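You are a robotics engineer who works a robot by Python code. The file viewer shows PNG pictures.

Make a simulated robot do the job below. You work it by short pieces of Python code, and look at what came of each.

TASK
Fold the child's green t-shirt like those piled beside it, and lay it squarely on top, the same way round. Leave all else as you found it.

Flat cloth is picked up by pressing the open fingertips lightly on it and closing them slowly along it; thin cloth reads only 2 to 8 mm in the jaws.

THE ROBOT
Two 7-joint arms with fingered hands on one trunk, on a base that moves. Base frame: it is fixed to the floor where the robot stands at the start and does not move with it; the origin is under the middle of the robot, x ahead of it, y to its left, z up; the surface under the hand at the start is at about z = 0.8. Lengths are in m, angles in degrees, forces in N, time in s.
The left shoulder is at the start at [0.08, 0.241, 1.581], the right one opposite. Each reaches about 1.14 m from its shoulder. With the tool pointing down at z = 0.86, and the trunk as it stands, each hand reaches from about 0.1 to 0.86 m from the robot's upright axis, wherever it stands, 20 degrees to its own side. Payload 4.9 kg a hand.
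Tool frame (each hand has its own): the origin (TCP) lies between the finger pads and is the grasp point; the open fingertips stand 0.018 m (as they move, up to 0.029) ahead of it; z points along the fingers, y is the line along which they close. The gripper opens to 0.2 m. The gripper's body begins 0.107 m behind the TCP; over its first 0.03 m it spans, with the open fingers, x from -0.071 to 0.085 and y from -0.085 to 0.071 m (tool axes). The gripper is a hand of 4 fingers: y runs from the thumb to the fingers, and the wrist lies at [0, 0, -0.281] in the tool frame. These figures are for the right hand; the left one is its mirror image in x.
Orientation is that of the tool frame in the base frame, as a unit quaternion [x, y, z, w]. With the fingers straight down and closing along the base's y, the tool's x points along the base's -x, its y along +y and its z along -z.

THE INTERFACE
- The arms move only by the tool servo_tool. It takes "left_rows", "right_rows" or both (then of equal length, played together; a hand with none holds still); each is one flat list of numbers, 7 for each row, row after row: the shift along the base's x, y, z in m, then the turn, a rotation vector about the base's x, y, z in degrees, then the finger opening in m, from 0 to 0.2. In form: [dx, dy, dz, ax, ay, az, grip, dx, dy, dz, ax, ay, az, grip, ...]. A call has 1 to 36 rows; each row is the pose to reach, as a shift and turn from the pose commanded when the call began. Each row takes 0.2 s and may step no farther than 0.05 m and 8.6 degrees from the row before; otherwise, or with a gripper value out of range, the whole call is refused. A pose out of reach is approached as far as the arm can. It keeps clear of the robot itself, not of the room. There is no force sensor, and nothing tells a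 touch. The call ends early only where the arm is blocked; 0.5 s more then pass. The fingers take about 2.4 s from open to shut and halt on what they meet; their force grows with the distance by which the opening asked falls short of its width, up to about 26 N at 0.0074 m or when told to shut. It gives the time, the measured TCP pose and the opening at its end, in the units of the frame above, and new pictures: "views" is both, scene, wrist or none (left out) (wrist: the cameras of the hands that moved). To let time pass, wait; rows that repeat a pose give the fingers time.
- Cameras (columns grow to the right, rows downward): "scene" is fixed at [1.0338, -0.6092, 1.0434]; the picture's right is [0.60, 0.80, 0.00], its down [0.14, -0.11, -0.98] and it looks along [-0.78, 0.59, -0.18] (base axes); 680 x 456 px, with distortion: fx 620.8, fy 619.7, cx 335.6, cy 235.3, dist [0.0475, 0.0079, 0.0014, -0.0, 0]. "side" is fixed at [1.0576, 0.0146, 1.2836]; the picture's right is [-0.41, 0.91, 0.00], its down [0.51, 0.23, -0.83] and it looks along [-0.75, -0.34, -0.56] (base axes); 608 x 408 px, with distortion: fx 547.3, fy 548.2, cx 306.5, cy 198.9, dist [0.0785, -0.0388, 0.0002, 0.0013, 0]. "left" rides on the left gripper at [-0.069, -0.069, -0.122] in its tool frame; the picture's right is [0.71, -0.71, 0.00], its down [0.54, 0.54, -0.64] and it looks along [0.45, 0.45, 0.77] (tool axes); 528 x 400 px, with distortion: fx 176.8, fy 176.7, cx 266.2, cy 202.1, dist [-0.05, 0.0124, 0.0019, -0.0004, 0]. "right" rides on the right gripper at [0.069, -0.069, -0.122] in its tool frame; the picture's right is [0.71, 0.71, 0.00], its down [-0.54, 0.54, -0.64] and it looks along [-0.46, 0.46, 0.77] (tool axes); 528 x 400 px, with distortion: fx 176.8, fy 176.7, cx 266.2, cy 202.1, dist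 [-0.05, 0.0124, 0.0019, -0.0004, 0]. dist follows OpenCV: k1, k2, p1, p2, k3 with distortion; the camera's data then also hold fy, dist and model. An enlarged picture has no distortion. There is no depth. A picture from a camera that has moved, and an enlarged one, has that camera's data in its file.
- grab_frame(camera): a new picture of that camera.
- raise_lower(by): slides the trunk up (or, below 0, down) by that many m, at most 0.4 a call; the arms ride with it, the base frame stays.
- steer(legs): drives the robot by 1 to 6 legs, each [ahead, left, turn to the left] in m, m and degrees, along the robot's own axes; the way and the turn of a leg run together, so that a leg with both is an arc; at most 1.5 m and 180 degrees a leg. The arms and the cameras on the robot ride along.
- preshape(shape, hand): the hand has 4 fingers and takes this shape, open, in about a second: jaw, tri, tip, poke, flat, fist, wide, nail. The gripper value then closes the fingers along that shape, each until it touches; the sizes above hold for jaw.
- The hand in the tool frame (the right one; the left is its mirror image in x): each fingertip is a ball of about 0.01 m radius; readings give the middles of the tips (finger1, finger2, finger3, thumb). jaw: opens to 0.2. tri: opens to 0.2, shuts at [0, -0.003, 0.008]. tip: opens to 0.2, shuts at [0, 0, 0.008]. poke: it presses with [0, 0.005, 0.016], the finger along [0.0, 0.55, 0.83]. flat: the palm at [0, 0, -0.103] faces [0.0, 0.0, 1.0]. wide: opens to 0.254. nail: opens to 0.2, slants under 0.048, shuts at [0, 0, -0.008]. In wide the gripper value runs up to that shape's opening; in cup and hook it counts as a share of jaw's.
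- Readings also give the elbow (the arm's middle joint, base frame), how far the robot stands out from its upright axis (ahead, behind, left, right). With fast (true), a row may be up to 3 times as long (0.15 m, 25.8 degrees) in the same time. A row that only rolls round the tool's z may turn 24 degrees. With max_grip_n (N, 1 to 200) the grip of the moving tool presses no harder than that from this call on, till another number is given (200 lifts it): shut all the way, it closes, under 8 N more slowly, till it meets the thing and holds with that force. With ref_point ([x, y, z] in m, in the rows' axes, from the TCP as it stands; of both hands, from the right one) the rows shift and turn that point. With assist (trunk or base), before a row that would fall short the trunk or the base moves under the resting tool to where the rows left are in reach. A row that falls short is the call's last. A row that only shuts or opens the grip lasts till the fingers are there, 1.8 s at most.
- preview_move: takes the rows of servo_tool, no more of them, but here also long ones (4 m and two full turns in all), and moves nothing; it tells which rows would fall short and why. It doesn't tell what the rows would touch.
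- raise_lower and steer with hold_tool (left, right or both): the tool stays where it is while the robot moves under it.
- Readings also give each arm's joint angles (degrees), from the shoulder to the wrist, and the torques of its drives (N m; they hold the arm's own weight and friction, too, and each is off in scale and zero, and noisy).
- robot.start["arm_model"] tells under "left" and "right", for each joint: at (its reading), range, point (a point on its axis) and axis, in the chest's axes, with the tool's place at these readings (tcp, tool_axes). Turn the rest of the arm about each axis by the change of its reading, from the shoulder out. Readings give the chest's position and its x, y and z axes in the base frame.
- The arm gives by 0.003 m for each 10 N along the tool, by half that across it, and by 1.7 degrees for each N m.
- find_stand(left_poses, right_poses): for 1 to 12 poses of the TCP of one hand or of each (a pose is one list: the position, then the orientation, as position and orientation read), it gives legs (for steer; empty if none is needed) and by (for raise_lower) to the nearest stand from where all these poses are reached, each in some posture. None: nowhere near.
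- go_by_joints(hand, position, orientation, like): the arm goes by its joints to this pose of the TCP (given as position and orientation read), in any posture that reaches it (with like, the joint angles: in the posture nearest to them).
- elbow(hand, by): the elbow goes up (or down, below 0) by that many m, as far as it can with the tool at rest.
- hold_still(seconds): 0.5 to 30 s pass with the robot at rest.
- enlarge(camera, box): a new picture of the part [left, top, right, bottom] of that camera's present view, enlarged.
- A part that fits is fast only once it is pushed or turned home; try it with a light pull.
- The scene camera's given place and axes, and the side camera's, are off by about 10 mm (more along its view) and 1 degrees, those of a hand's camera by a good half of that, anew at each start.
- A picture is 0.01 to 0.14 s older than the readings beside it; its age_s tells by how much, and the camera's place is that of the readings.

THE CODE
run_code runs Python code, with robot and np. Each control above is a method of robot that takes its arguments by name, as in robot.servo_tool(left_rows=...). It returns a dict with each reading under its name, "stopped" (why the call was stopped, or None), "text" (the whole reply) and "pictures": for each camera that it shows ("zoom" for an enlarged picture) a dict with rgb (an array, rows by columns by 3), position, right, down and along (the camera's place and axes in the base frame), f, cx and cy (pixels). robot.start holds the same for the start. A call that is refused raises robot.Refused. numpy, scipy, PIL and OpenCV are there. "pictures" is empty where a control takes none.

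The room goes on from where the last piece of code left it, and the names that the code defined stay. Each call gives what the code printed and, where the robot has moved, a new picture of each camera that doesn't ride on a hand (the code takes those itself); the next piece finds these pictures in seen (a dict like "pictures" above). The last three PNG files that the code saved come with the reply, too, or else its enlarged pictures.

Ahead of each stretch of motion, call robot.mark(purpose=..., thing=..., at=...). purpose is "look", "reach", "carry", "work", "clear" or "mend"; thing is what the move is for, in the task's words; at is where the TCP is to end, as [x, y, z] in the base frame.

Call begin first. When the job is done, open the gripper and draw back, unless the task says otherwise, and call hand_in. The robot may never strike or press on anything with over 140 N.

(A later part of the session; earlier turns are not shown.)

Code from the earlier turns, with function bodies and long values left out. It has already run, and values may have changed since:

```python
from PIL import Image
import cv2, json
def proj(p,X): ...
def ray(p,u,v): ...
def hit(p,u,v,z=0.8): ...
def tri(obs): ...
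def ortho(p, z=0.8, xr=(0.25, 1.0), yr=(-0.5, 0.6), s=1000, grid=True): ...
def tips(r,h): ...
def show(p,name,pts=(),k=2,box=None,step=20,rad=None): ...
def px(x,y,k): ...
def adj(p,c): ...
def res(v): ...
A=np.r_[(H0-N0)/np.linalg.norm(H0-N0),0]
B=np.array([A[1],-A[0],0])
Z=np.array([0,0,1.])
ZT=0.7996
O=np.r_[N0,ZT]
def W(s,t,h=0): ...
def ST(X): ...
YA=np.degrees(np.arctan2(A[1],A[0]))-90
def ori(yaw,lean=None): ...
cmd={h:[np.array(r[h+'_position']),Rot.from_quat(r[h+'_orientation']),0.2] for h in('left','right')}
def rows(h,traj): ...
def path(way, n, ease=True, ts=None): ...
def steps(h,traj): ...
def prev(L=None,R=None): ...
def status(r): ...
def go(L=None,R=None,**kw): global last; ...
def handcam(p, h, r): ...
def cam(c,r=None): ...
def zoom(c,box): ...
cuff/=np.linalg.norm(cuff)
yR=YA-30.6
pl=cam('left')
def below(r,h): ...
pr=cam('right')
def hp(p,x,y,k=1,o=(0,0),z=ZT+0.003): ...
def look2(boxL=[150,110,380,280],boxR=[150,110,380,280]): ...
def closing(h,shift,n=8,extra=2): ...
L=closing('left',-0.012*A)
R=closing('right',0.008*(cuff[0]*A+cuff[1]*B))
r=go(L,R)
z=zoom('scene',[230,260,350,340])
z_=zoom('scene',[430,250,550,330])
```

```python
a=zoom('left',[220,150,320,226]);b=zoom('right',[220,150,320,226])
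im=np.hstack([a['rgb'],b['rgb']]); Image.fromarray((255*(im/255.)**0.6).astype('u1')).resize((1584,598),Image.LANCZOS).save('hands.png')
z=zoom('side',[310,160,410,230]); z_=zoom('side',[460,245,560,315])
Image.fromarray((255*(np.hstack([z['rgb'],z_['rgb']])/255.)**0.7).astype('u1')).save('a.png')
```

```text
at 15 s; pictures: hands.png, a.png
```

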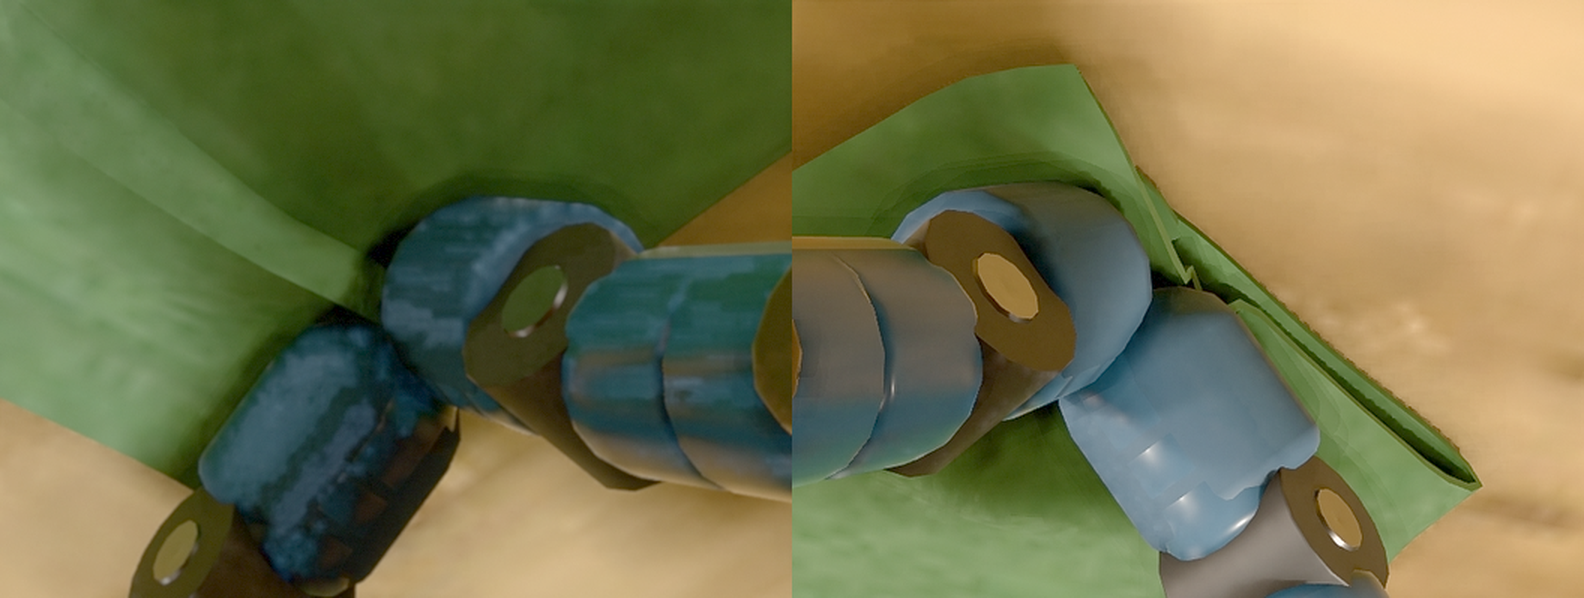

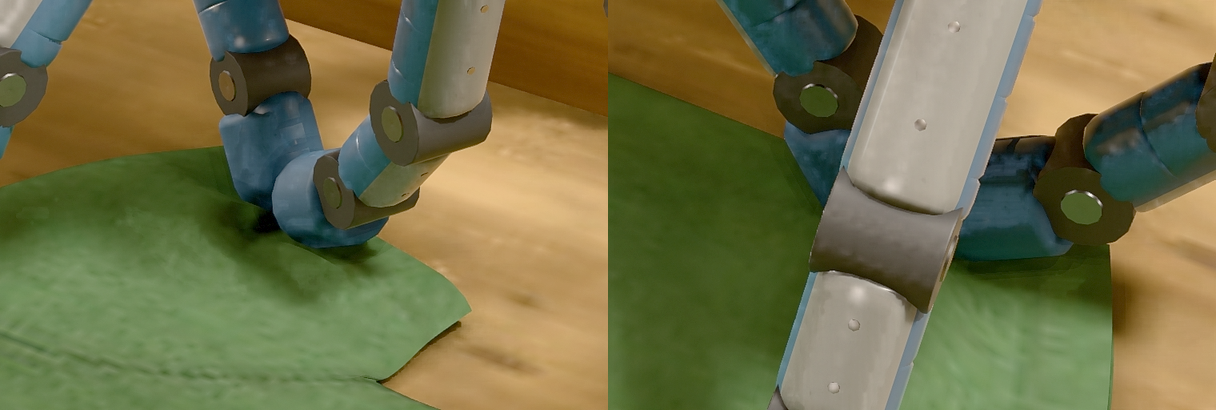

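```python
robot.mark(purpose='work',thing='fold the near side of the green t-shirt in',at=W(0.148,0.035,0.04).round(3).tolist())
def arc(s,t0,m,th,h0=0.0185,k=0.9):
    Rr=m-t0; th=np.radians(th)
    return W(s,m-Rr*np.cos(th),h0+abs(Rr)*np.sin(th)*k)
sL,tL=ST(cmd['left'][0])[:2]; sR,tR=ST(cmd['right'][0])[:2]; M=-0.089
ths=[5,13,22,31,40]
L=[(arc(sL,tL,M,t),ori(YA),0) for t in ths]
R=[(arc(sR,tR,M,t),ori(yR+t/180*45),0) for t in ths]
r=go(L,R)
look2()
```

```text
t 16.8 stopped None
left [0.5013 0.0384 0.8518] st [ 0.3943 -0.1374  0.0522] err [-1.9 -1.9 -1.6] ang 0.2 gap 0.0
  tips [[-0.1379, -0.0001, -0.0055], [0.0, 0.0063, 0.0079], [0.1376, 0.0001, -0.0071], [-0.0003, -0.0054, 0.0068]] tipz [0.0583 0.0443 0.0588 0.0454]
  q [-23.1, 1.1, -2.6, 94.4, -0.2, -95.3, 108.7] tq [-1.33, 15.42, -0.28, 10.86, 0.13, -0.62, 0.05] elb [0.1263, 0.2204, 1.1322]
right [ 0.4199 -0.1995  0.8889] st [ 0.1481 -0.1885  0.0893] err [ 0.6 -0.3 -4.8] ang 0.2 gap 0.0001
  tips [[0.121, -0.0001, 0.004], [-0.0007, 0.0059, 0.0072], [-0.1288, -0.0006, -0.0002], [-0.0002, -0.0075, 0.0071]] tipz [0.0852 0.0821 0.0896 0.0822]
  q [-0.4, -14.8, -5.2, 115.1, -1.6, -100.1, -57.0] tq [-0.57, 7.48, 1.33, 16.22, -0.09, -0.06, -0.02] elb [0.0069, -0.2378, 1.1379]
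at 17 s; pictures: scene, side, hands.png
```

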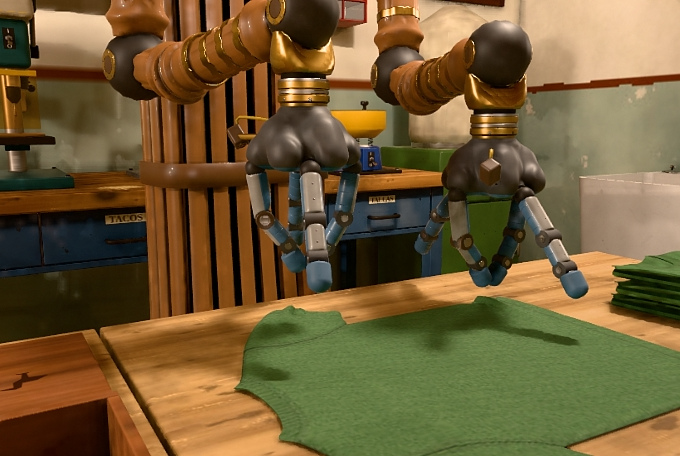

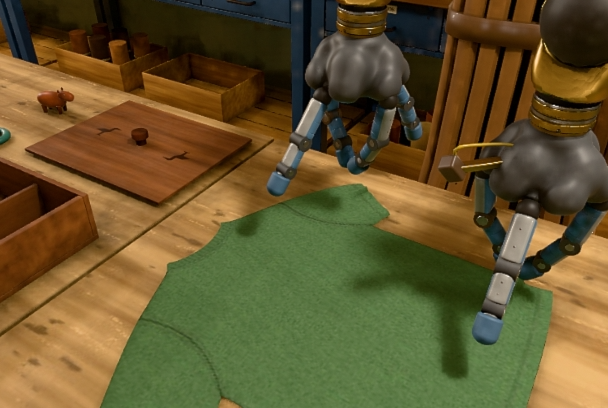

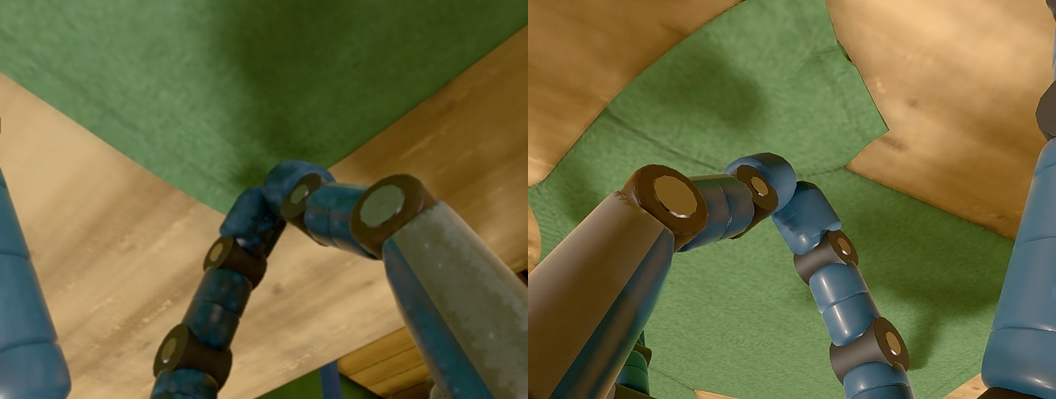

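```python
def orthoST(p,h=0.003,sr=(-0.08,0.62),tr=(-0.32,0.32),k=1500,step=0.05,gam=0.8):
    # image: up = +t (away from robot), left = +s (hem)
    ts=np.arange(tr[1],tr[0],-1/k); ss=np.arange(sr[1],sr[0],-1/k)
    Sg,Tg=np.meshgrid(ss,ts)
    X=O+Sg[...,None]*A+Tg[...,None]*B+h*Z
    u,v=proj(p,X)
    d=X-p['position']; zc=d@p['along']; rr=np.hypot(d@p['right'],d@p['down'])/np.maximum(zc,1e-6)
    u=np.where(rr>(2.3 if p['f']<300 else 1.0 if 'dist' in p else 9),-9,u)
    im=cv2.remap(p['rgb'],u.astype('f4'),v.astype('f4'),cv2.INTER_CUBIC)
    im=np.ascontiguousarray((255*(im/255.)**gam).astype('u1')); ov=im.copy()
    for t in np.arange(np.ceil(tr[0]/step)*step,tr[1],step):
        y=int(round((tr[1]-t)*k)); cv2.line(ov,(0,y),(im.shape[1],y),(255,255,255),1); cv2.putText(im,'%.2f'%t,(2,y-2),0,0.45,(255,255,0),1);cv2.putText(ov,'%.2f'%t,(2,y-2),0,0.45,(255,255,0),1)
    for s in np.arange(np.ceil(sr[0]/step)*step,sr[1],step):
        x=int(round((sr[1]-s)*k)); cv2.line(ov,(x,0),(x,im.shape[0]),(255,255,255),1); cv2.putText(im,'%.2f'%s,(x+2,12),0,0.45,(255,255,0),1);cv2.putText(ov,'%.2f'%s,(x+2,12),0,0.45,(255,255,0),1)
    return cv2.addWeighted(im,0.6,ov,0.4,0)
def sv(im,n): Image.fromarray(im).save(n+'.png')
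sv(orthoST(cam('side')),'a'); sv(orthoST(cam('right'),sr=(-0.05,0.3),tr=(-0.3,-0.05),k=2500),'b'); sv(orthoST(cam('left'),sr=(0.25,0.55),tr=(-0.25,0.05),k=2500),'c')
```

```text
at 17 s; pictures: a.png, b.png, c.png
```

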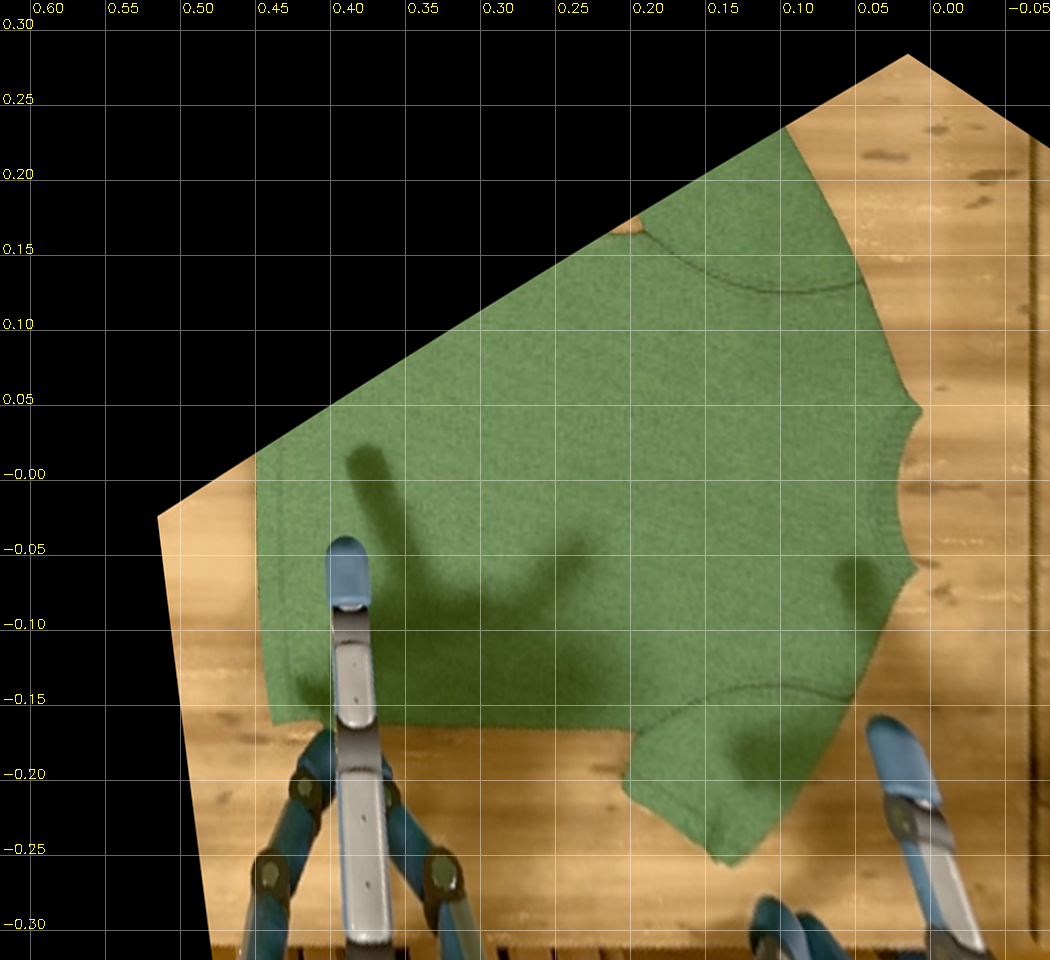

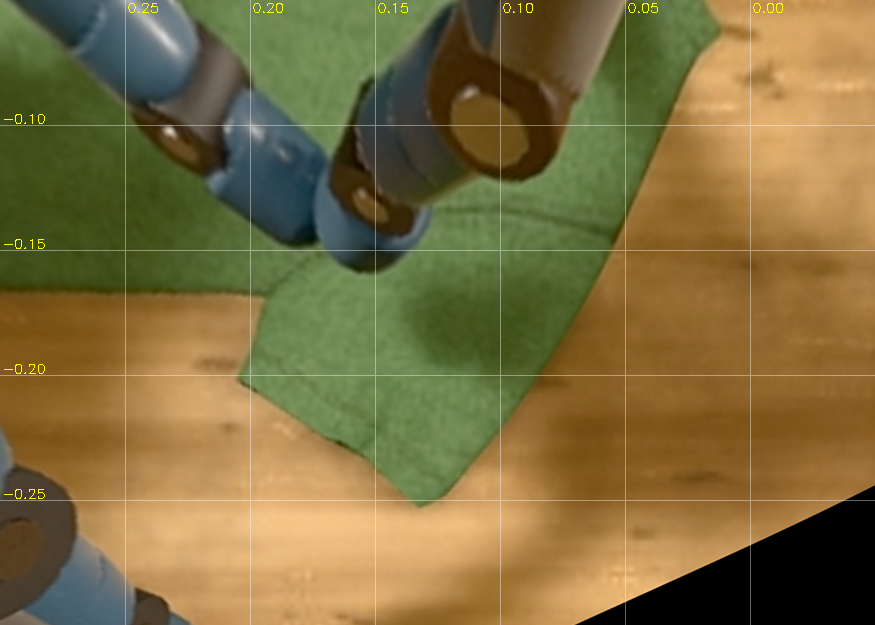

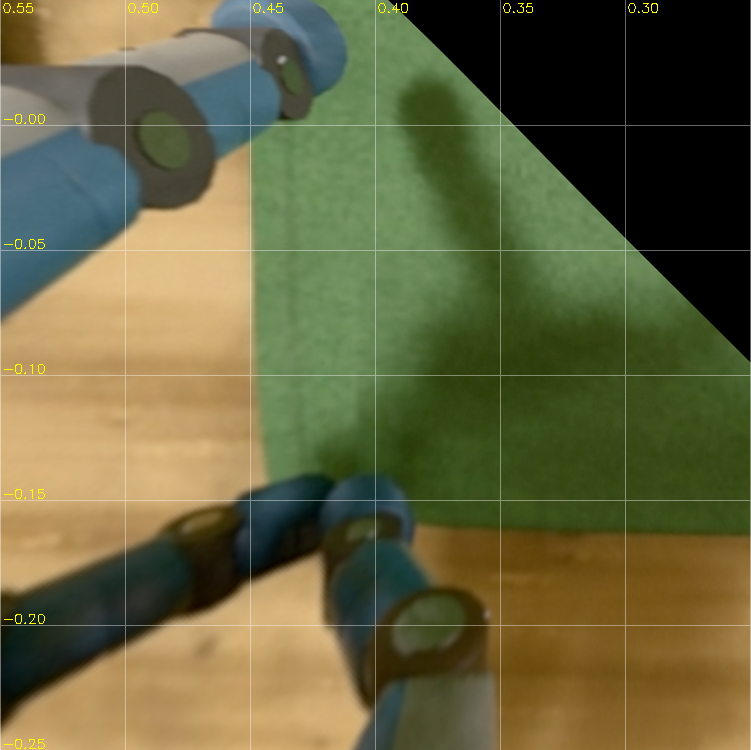

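```python
robot.mark(purpose='mend',thing='pinch the near side of the green t-shirt anew',at=W(0.355,-0.147,0.018).round(3).tolist())
cf=np.array([0.071,0.051]);cf/=np.linalg.norm(cf); CF=cf[0]*A+cf[1]*B; CI=-cf[1]*A+cf[0]*B
yR=YA-np.degrees(np.arctan2(cf[1],cf[0]))
QL=ori(YA,-B*3); QR=ori(yR,-CI*3)
pL=W(0.385,-0.147,0.019); pR=W(0.160,-0.2155,0.019)
L=path([tuple(cmd['left']),(pL+0.02*Z,QL,0.072),(pL,QL,0.072)],9,ts=[0,5,9])
R=path([tuple(cmd['right']),(pR+0.02*Z,QR,0.072),(pR,QR,0.072)],9,ts=[0,5,9])
r=go(L,R)
look2()
```

```text
t 19.1 stopped None
left [0.4894 0.0302 0.8205] st [ 0.3847 -0.1482  0.0209] err [-1.2 -0.1  1.9] ang 0.2 gap 0.0727
  tips [[-0.1461, 0.0, -0.0126], [0.0006, 0.0448, 0.0088], [0.1448, 0.0003, -0.0123], [0.0005, -0.0459, 0.0077]] tipz [0.0411 0.012  0.0256 0.0133]
  q [-24.1, -1.2, -3.8, 92.5, -1.2, -88.3, 110.8] tq [-0.76, 12.01, -0.16, 8.06, 0.2, -0.59, 0.02] elb [0.1082, 0.2252, 1.1315]
right [ 0.395  -0.1855  0.8174] st [ 0.1589 -0.2149  0.0178] err [ 0.4 -1.2 -1.2] ang 0.7 gap 0.072
  tips [[0.1436, -0.0005, -0.0115], [0.0002, 0.0428, 0.0069], [-0.1457, -0.0004, -0.0132], [-0.0002, -0.0429, 0.007]] tipz [0.0203 0.0107 0.0401 0.0111]
  q [0.5, -18.7, -9.3, 108.0, -5.9, -87.6, -38.8] tq [-0.73, 0.92, 0.34, 9.69, 0.52, -0.15, 0.01] elb [-0.0241, -0.235, 1.1451]
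at 19 s; pictures: scene, side, hands.png
```

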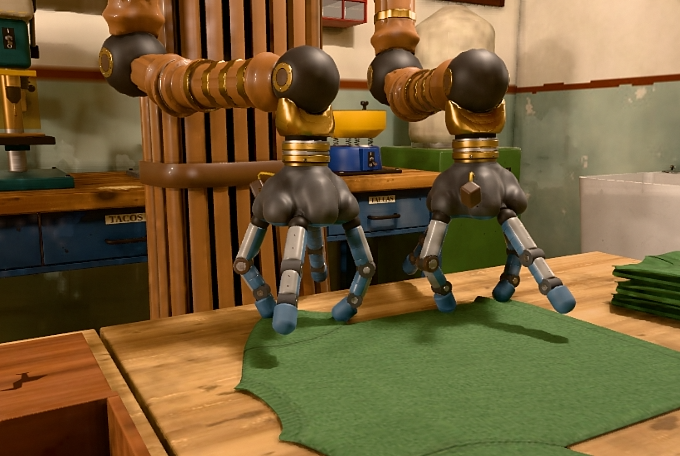

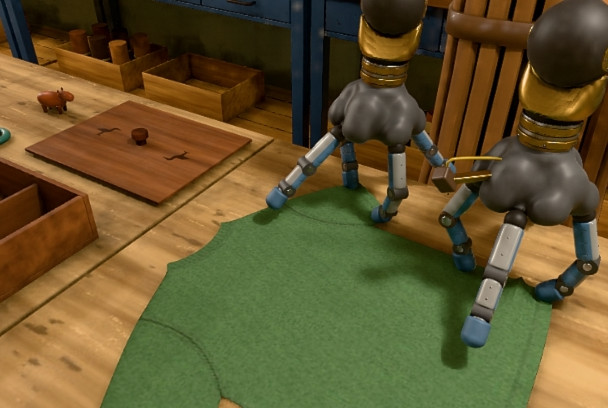

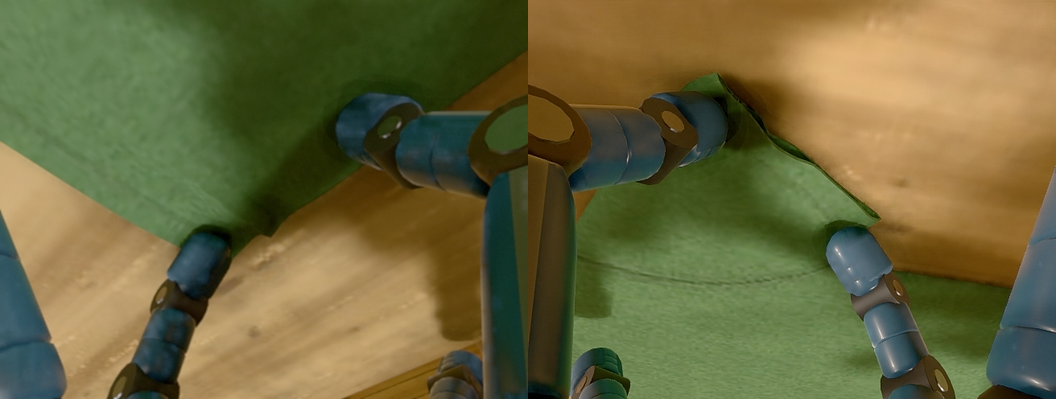

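```python
def closeto(h,g1,shift,n):
    p,Q,g=cmd[h]
    return [(p+np.asarray(shift)*(i/n),Q,g+(g1-g)*i/n) for i in range(1,n+1)]
L=closeto('left',0.024,-0.018*A-0.001*Z,8); R=closeto('right',0.024,0.013*CF+0.002*Z,8)
r=go(L,R)
look2()
z=zoom('scene',[230,260,380,350]); z_=zoom('scene',[410,250,560,340])
Image.fromarray(np.hstack([z['rgb'],z_['rgb']])).save('a.png')
```

```text
t 21.2 stopped None
left [0.4894 0.013  0.8196] st [ 0.3676 -0.146   0.02  ] err [1.  0.5 2. ] ang 0.3 gap 0.0242
  tips [[-0.1461, 0.0, -0.0126], [-0.0008, 0.0197, 0.0075], [0.1449, -0.0004, -0.0134], [-0.0005, -0.0213, 0.0069]] tipz [0.0407 0.0126 0.0253 0.0131]
  q [-25.1, -0.1, -5.0, 91.3, -1.4, -88.3, 113.0] tq [-2.2, 11.86, -1.1, 6.99, 0.47, -0.33, 0.06] elb [0.1142, 0.2213, 1.1326]
right [ 0.4034 -0.1746  0.8196] st [ 0.1708 -0.2079  0.02  ] err [ 0.   0.2 -1. ] ang 0.3 gap 0.0234
  tips [[0.1405, 0.0, -0.0099], [-0.0001, 0.019, 0.0075], [-0.1457, -0.0004, -0.0132], [-0.0002, -0.0195, 0.0071]] tipz [0.0219 0.0125 0.0415 0.013 ]
  q [0.3, -17.5, -10.3, 107.2, -5.9, -88.0, -37.6] tq [-0.75, 4.23, 0.66, 13.86, 0.24, -0.25, -0.04] elb [-0.014, -0.2351, 1.1441]
at 21 s; pictures: scene, side, hands.png, a.png
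```

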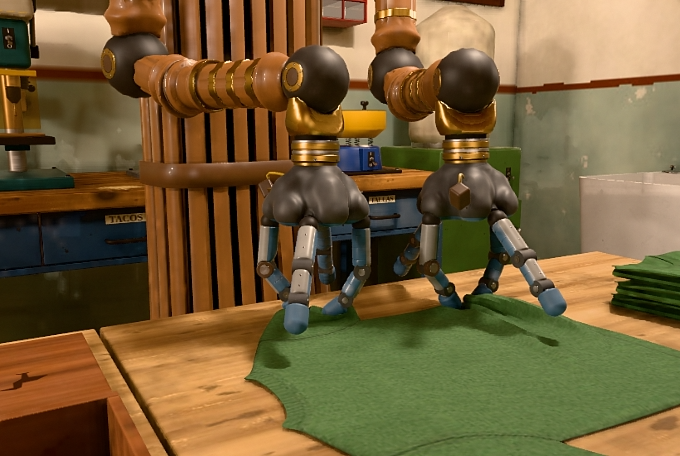

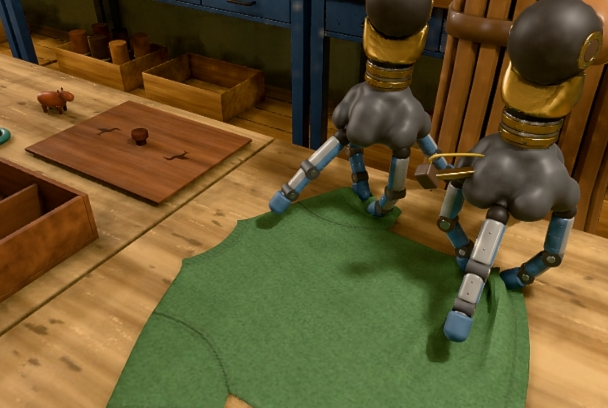

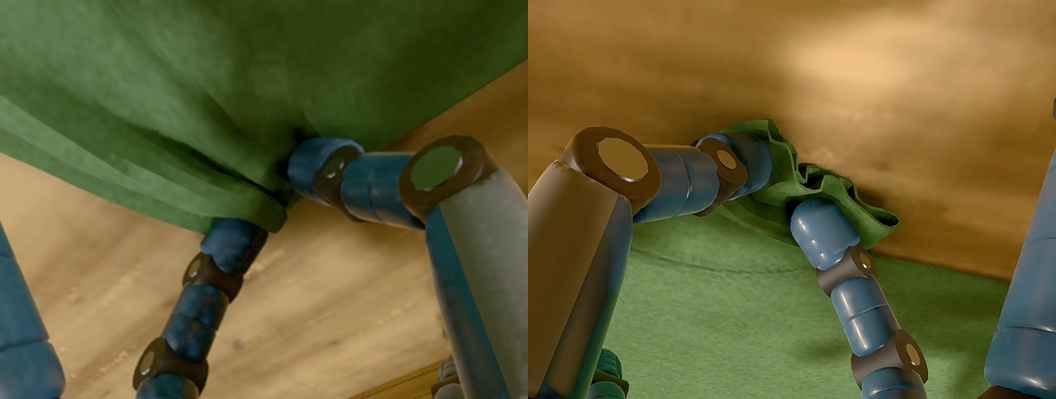

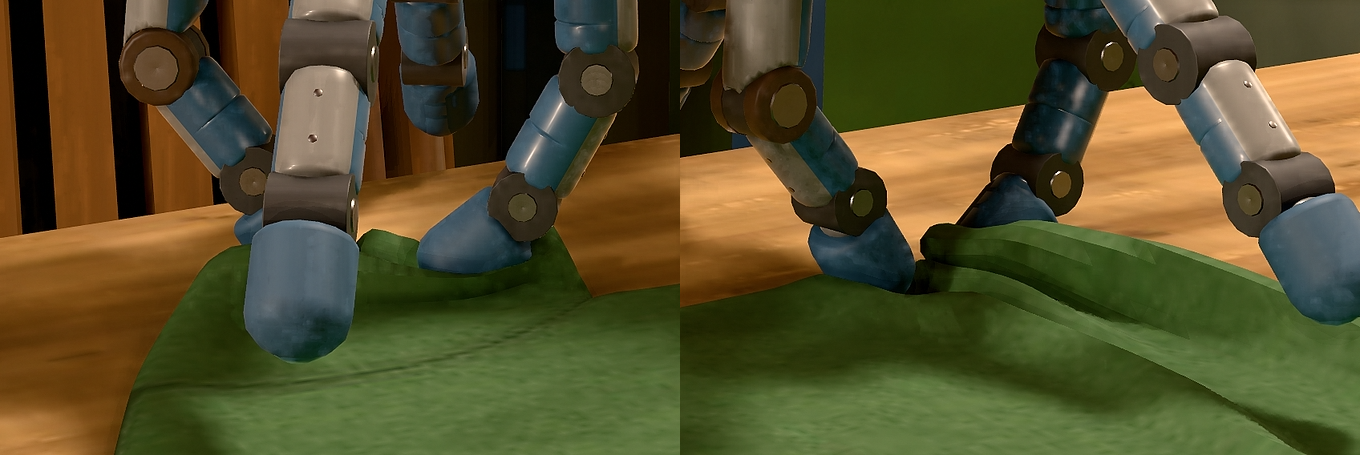

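```python
L=closeto('left',0.0,0*A,4); R=closeto('right',0.0,0*A,4)
L+=[L[-1]]*2;R+=[R[-1]]*2
r=go(L,R)
look2()
sv(orthoST(cam('side')),'a');sv(orthoST(cam('scene')),'b')
```

```text
t 23.1 stopped None
left [0.4887 0.0113 0.8172] st [ 0.3659 -0.1465  0.0176] err [ 0.3 -1.2 -0.4] ang 0.7 gap 0.0203
  tips [[-0.1161, -0.0002, 0.0075], [0.0004, 0.0078, 0.002], [0.1205, 0.0002, 0.004], [-0.0003, -0.012, 0.0044]] tipz [0.0148 0.0156 0.0088 0.0132]
  q [-25.0, 0.0, -4.9, 90.8, -0.9, -88.5, 112.8] tq [-1.24, 14.28, 0.04, 9.15, 0.06, -0.28, 0.06] elb [0.1143, 0.2218, 1.1327]
right [ 0.4021 -0.175   0.8179] st [ 0.1702 -0.2092  0.0183] err [-1.3 -0.2 -2.7] ang 0.4 gap 0.0211
  tips [[0.1189, 0.0006, 0.0042], [-0.0003, 0.0064, 0.0013], [-0.1163, 0.0001, 0.006], [-0.0002, -0.0112, 0.0028]] tipz [0.0083 0.017  0.018  0.0156]
  q [0.4, -17.4, -10.2, 107.0, -5.4, -88.2, -37.9] tq [0.61, 6.74, 1.38, 15.22, -0.53, 0.16, -0.16] elb [-0.0149, -0.2332, 1.1424]
at 23 s; pictures: scene, side, hands.png, a.png, b.png
```

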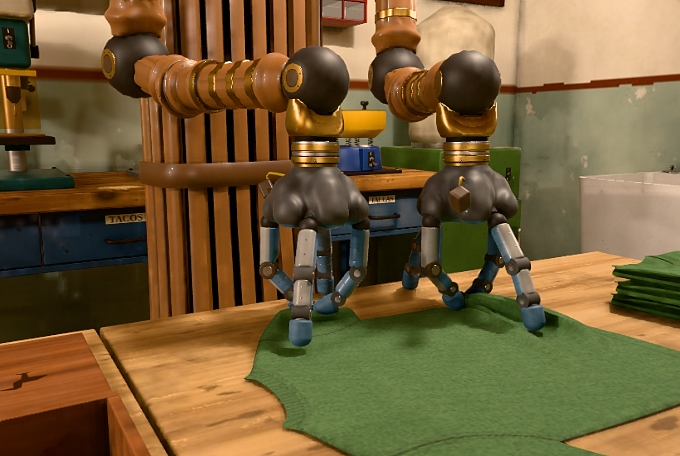

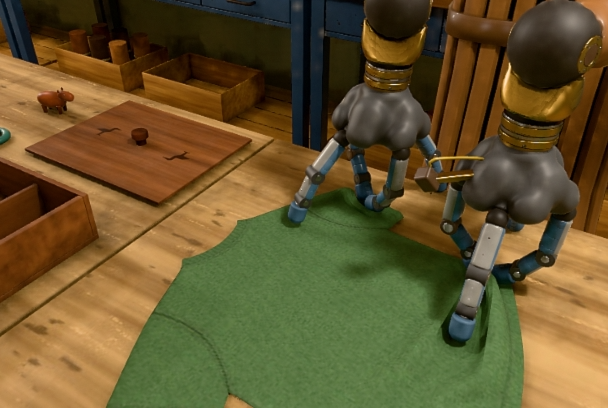

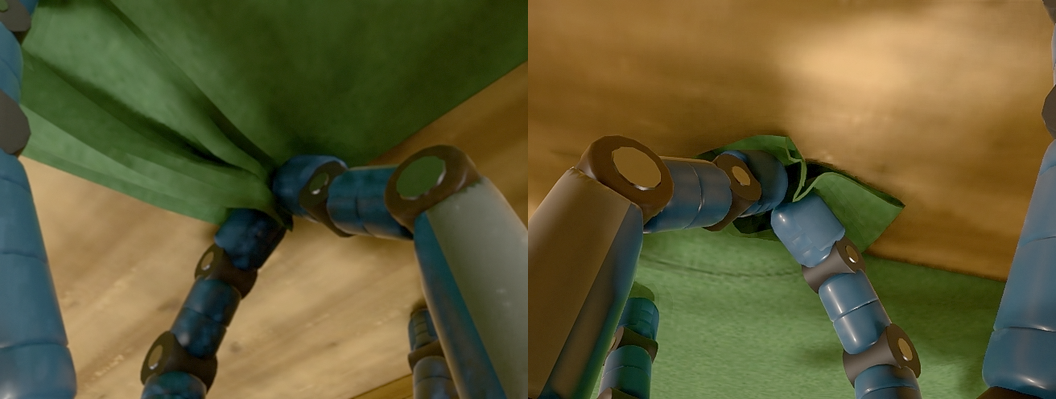

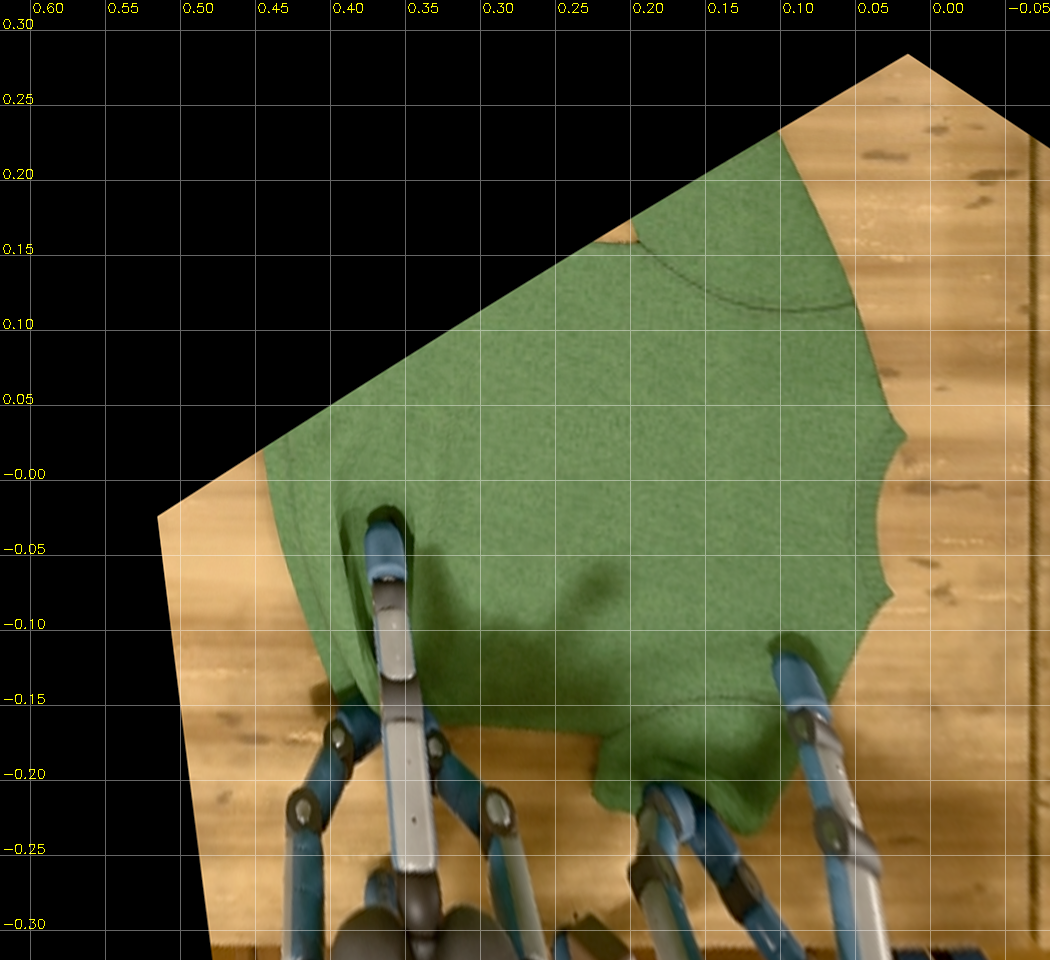

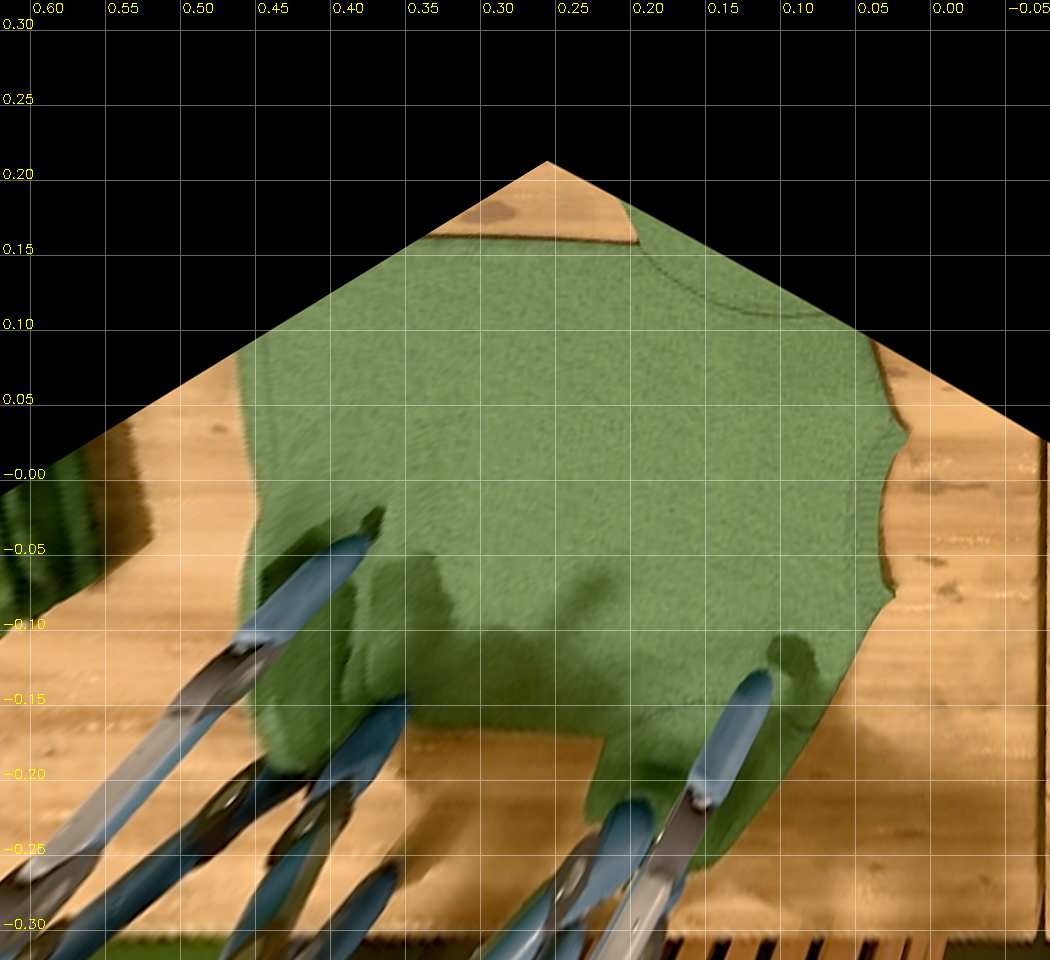

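```python
def reframe(s,t,deg):
    global A,B,O,YA
    O=W(s,t); a=np.radians(deg); A,B=A*np.cos(a)+B*np.sin(a),-A*np.sin(a)+B*np.cos(a); YA=np.degrees(np.arctan2(A[1],A[0]))-90
A0,B0,O0=A.copy(),B.copy(),O.copy()
reframe(0.0195,-0.023,3.7)
robot.mark(purpose='work',thing='fold the near side of the green t-shirt in',at=W(0.145,0.025,0.04).round(3).tolist())
print(ST(cmd['left'][0]),ST(cmd['right'][0]))
L=path([tuple(cmd['left']),(W(0.340,-0.141,0.04),ori(YA,-B*2),0),(W(0.345,-0.125,0.062),ori(YA),0)],6)
R=path([tuple(cmd['right']),(W(0.139,-0.190,0.06),ori(yR+3,-B*2),0),(W(0.141,-0.165,0.105),ori(yR+12),0)],6)
r=go(L,R)
look2()
```

```text
[ 0.33877367 -0.14616651  0.018     ] [ 0.1388105  -0.19427851  0.021     ]
t 24.8 stopped None
left [0.5085 0.0122 0.8579] st [ 0.3423 -0.1264  0.0583] err [-1.8 -2.4 -3.7] ang 0.2 gap 0.0203
  tips [[-0.1155, 0.0, 0.0061], [0.0004, 0.0078, 0.002], [0.1149, 0.0001, 0.0063], [-0.0003, -0.012, 0.0044]] tipz [0.0524 0.0563 0.0518 0.0539]
  q [-24.2, 3.5, -4.3, 92.7, 0.1, -96.0, 107.5] tq [-1.46, 16.44, -0.35, 10.87, 0.03, -0.6, 0.06] elb [0.1415, 0.2102, 1.1379]
right [ 0.4324 -0.1782  0.9019] st [ 0.141  -0.1652  0.1023] err [-0.2 -0.  -2.7] ang 0.3 gap 0.0211
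  tips [[0.1159, 0.0008, 0.0066], [-0.0003, 0.0064, 0.0013], [-0.1163, 0.0001, 0.006], [-0.0002, -0.0112, 0.0028]] tipz [0.0956 0.101  0.0964 0.0995]
  q [0.5, -12.7, -9.0, 114.9, -2.3, -102.2, -51.4] tq [-0.13, 8.43, 0.45, 16.15, -0.1, -0.14, -0.02] elb [0.0203, -0.2322, 1.1383]
at 25 s; pictures: scene, side, hands.png
```

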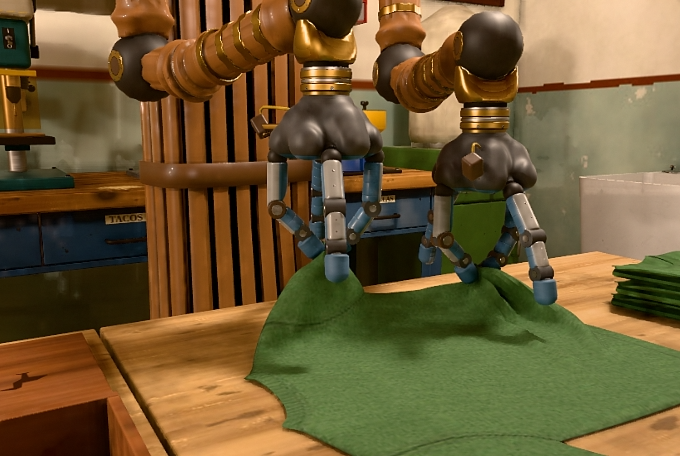

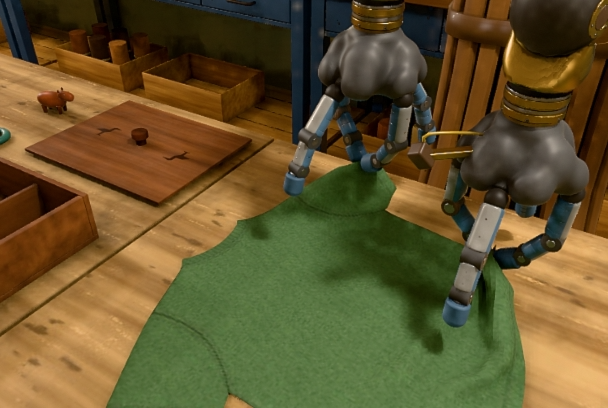

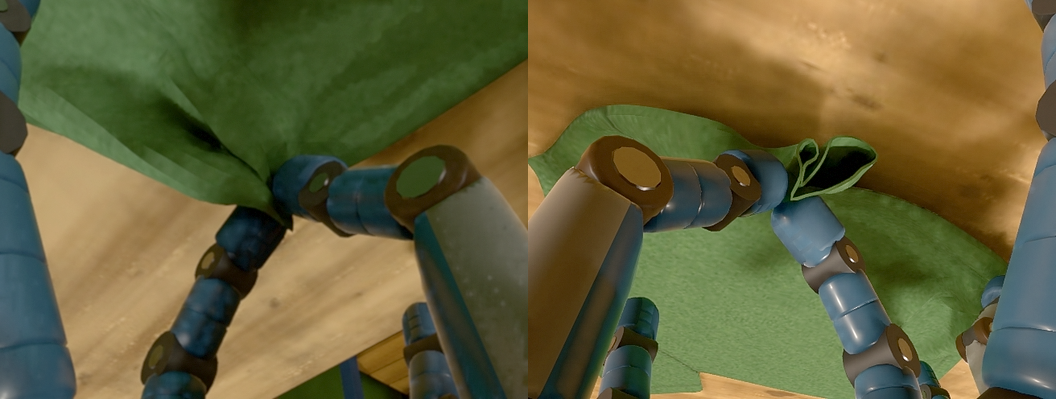

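```python
L=path([tuple(cmd['left']),(W(0.352,-0.090,0.078),ori(YA,B*3),0),(W(0.360,-0.050,0.066),ori(YA,B*8),0)],9)
R=path([tuple(cmd['right']),(W(0.143,-0.095,0.135),ori(YA-5,B*3),0),(W(0.145,-0.020,0.108),ori(YA+8,B*8),0)],9)
print(steps('left',L),steps('right',R))
r=go(L,R)
def views():
    a=cam('left')['rgb'];b=cam('right')['rgb']
    im=np.hstack([a,b]); Image.fromarray((255*(im/255.)**0.75).astype('u1')).resize((1584,600),Image.LANCZOS).save('hands.png')
views()
z=zoom('scene',[220,200,640,456]); z_=zoom('side',[180,130,608,408])
sv(z['rgb'],'a');sv(z_['rgb'],'b')
```

```text
(np.float64(0.0106), np.float64(1.3)) (np.float64(0.0207), np.float64(4.0))
t 27.3 stopped None
left [0.5854 0.0126 0.8644] st [ 0.3572 -0.0509  0.0648] err [-1.4 -2.6 -1.2] ang 0.3 gap 0.0203
  tips [[-0.1155, 0.0, 0.0061], [0.0004, 0.0078, 0.002], [0.1149, 0.0001, 0.0063], [-0.0003, -0.012, 0.0044]] tipz [0.0424 0.0628 0.0749 0.0604]
  q [-21.7, 17.5, -2.3, 75.2, 2.6, -100.4, 103.1] tq [-1.71, 23.65, -0.4, 10.32, 0.11, -0.85, 0.05] elb [0.2411, 0.1742, 1.1668]
right [ 0.5751 -0.2018  0.9033] st [ 0.1447 -0.0206  0.1037] err [-0.6 -0.2 -4.3] ang 0.4 gap 0.0211
  tips [[0.1159, 0.0008, 0.0066], [-0.0003, 0.0064, 0.0013], [-0.1163, 0.0001, 0.006], [-0.0002, -0.0112, 0.0028]] tipz [0.1136 0.1025 0.0812 0.1007]
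  q [1.7, 9.9, -6.4, 91.0, 3.1, -108.5, -81.9] tq [0.1, 21.17, 1.67, 16.36, 0.0, -0.5, -0.04] elb [0.1954, -0.2394, 1.1486]
at 28 s; pictures: scene, side, hands.png, a.png, b.png
```

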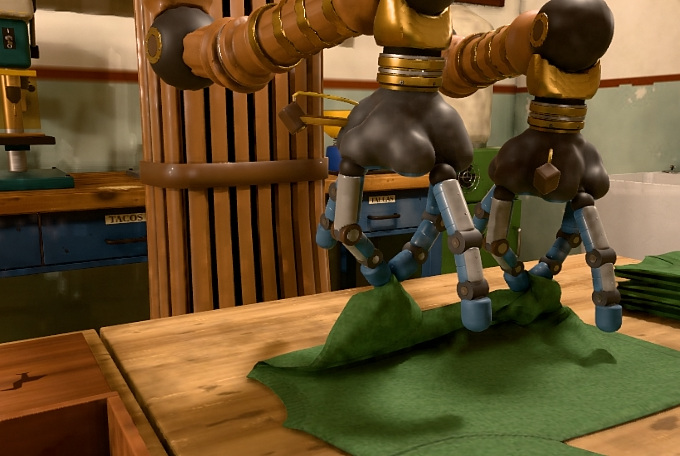

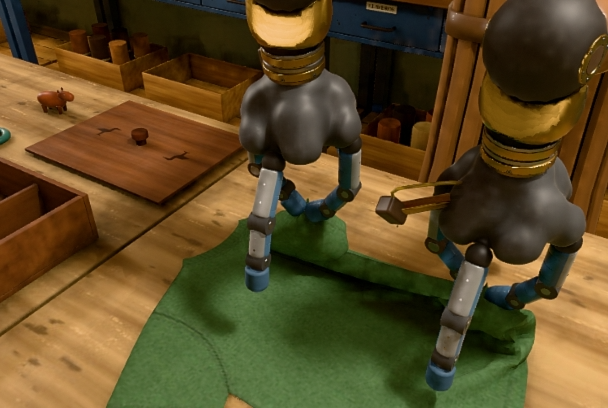

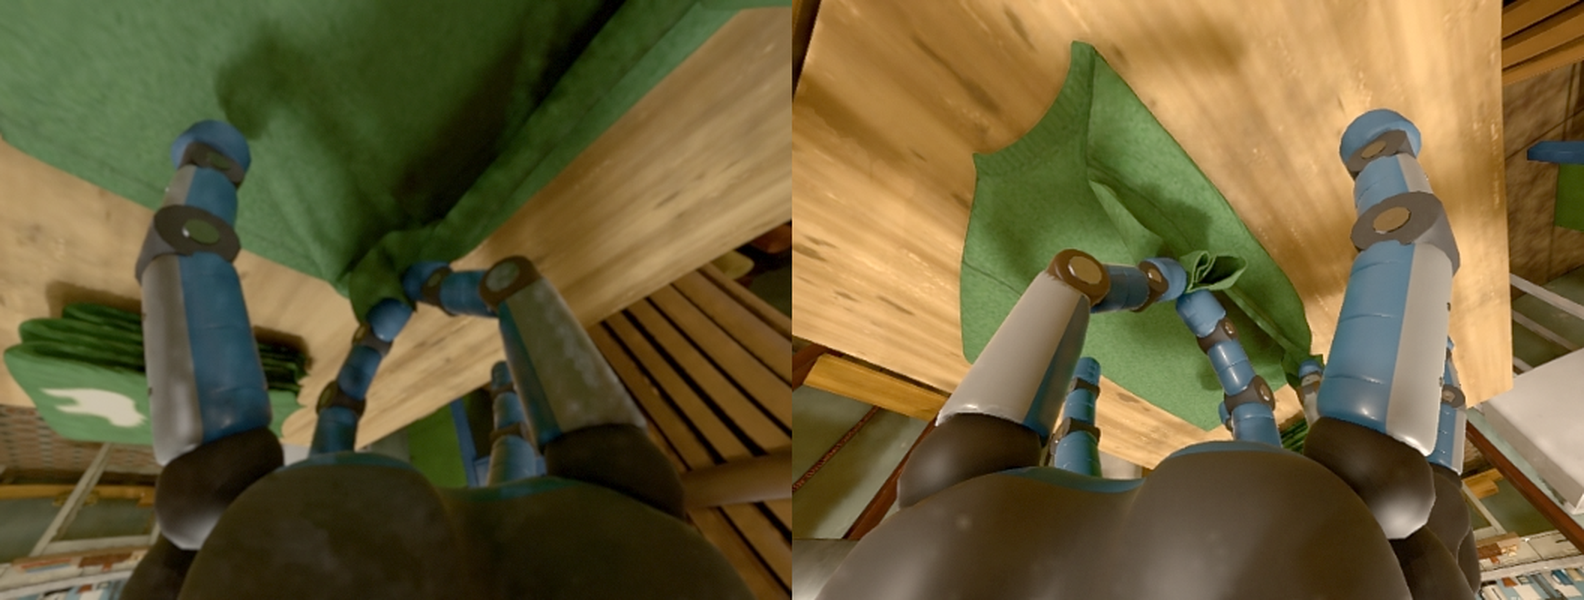

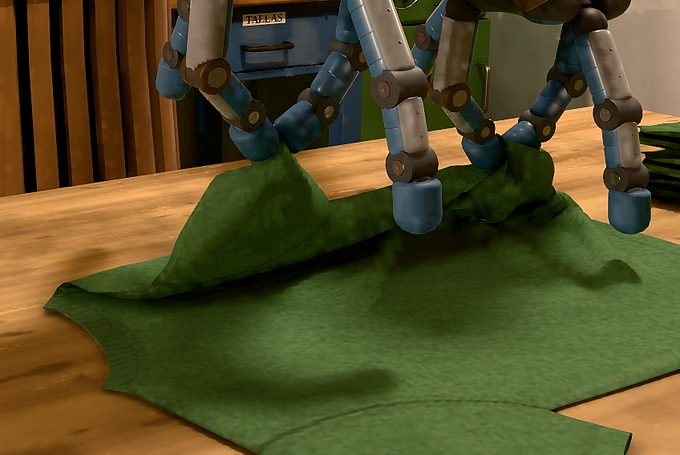

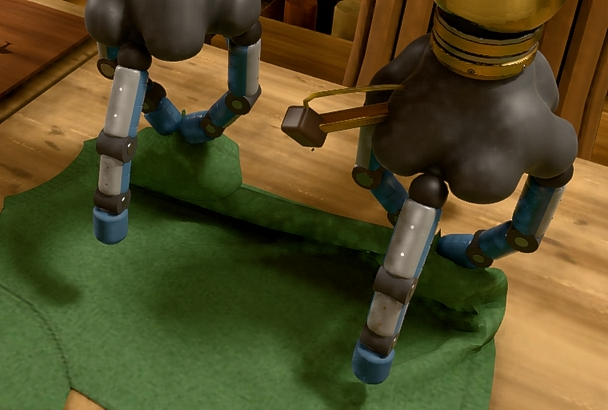

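```python
pr=cam('right');pl=cam('left')
sv(orthoST(pr,h=0.008,sr=(-0.05,0.5),tr=(-0.2,0.2),k=2000),'a');sv(orthoST(pl,h=0.008,sr=(0.1,0.6),tr=(-0.2,0.2),k=2000),'b')
z=zoom('right',[140,10,400,270]); sv(cv2.resize(z['rgb'],None,fx=2,fy=2,interpolation=cv2.INTER_CUBIC),'c')
```

```text
at 28 s; pictures: a.png, b.png, c.png
```

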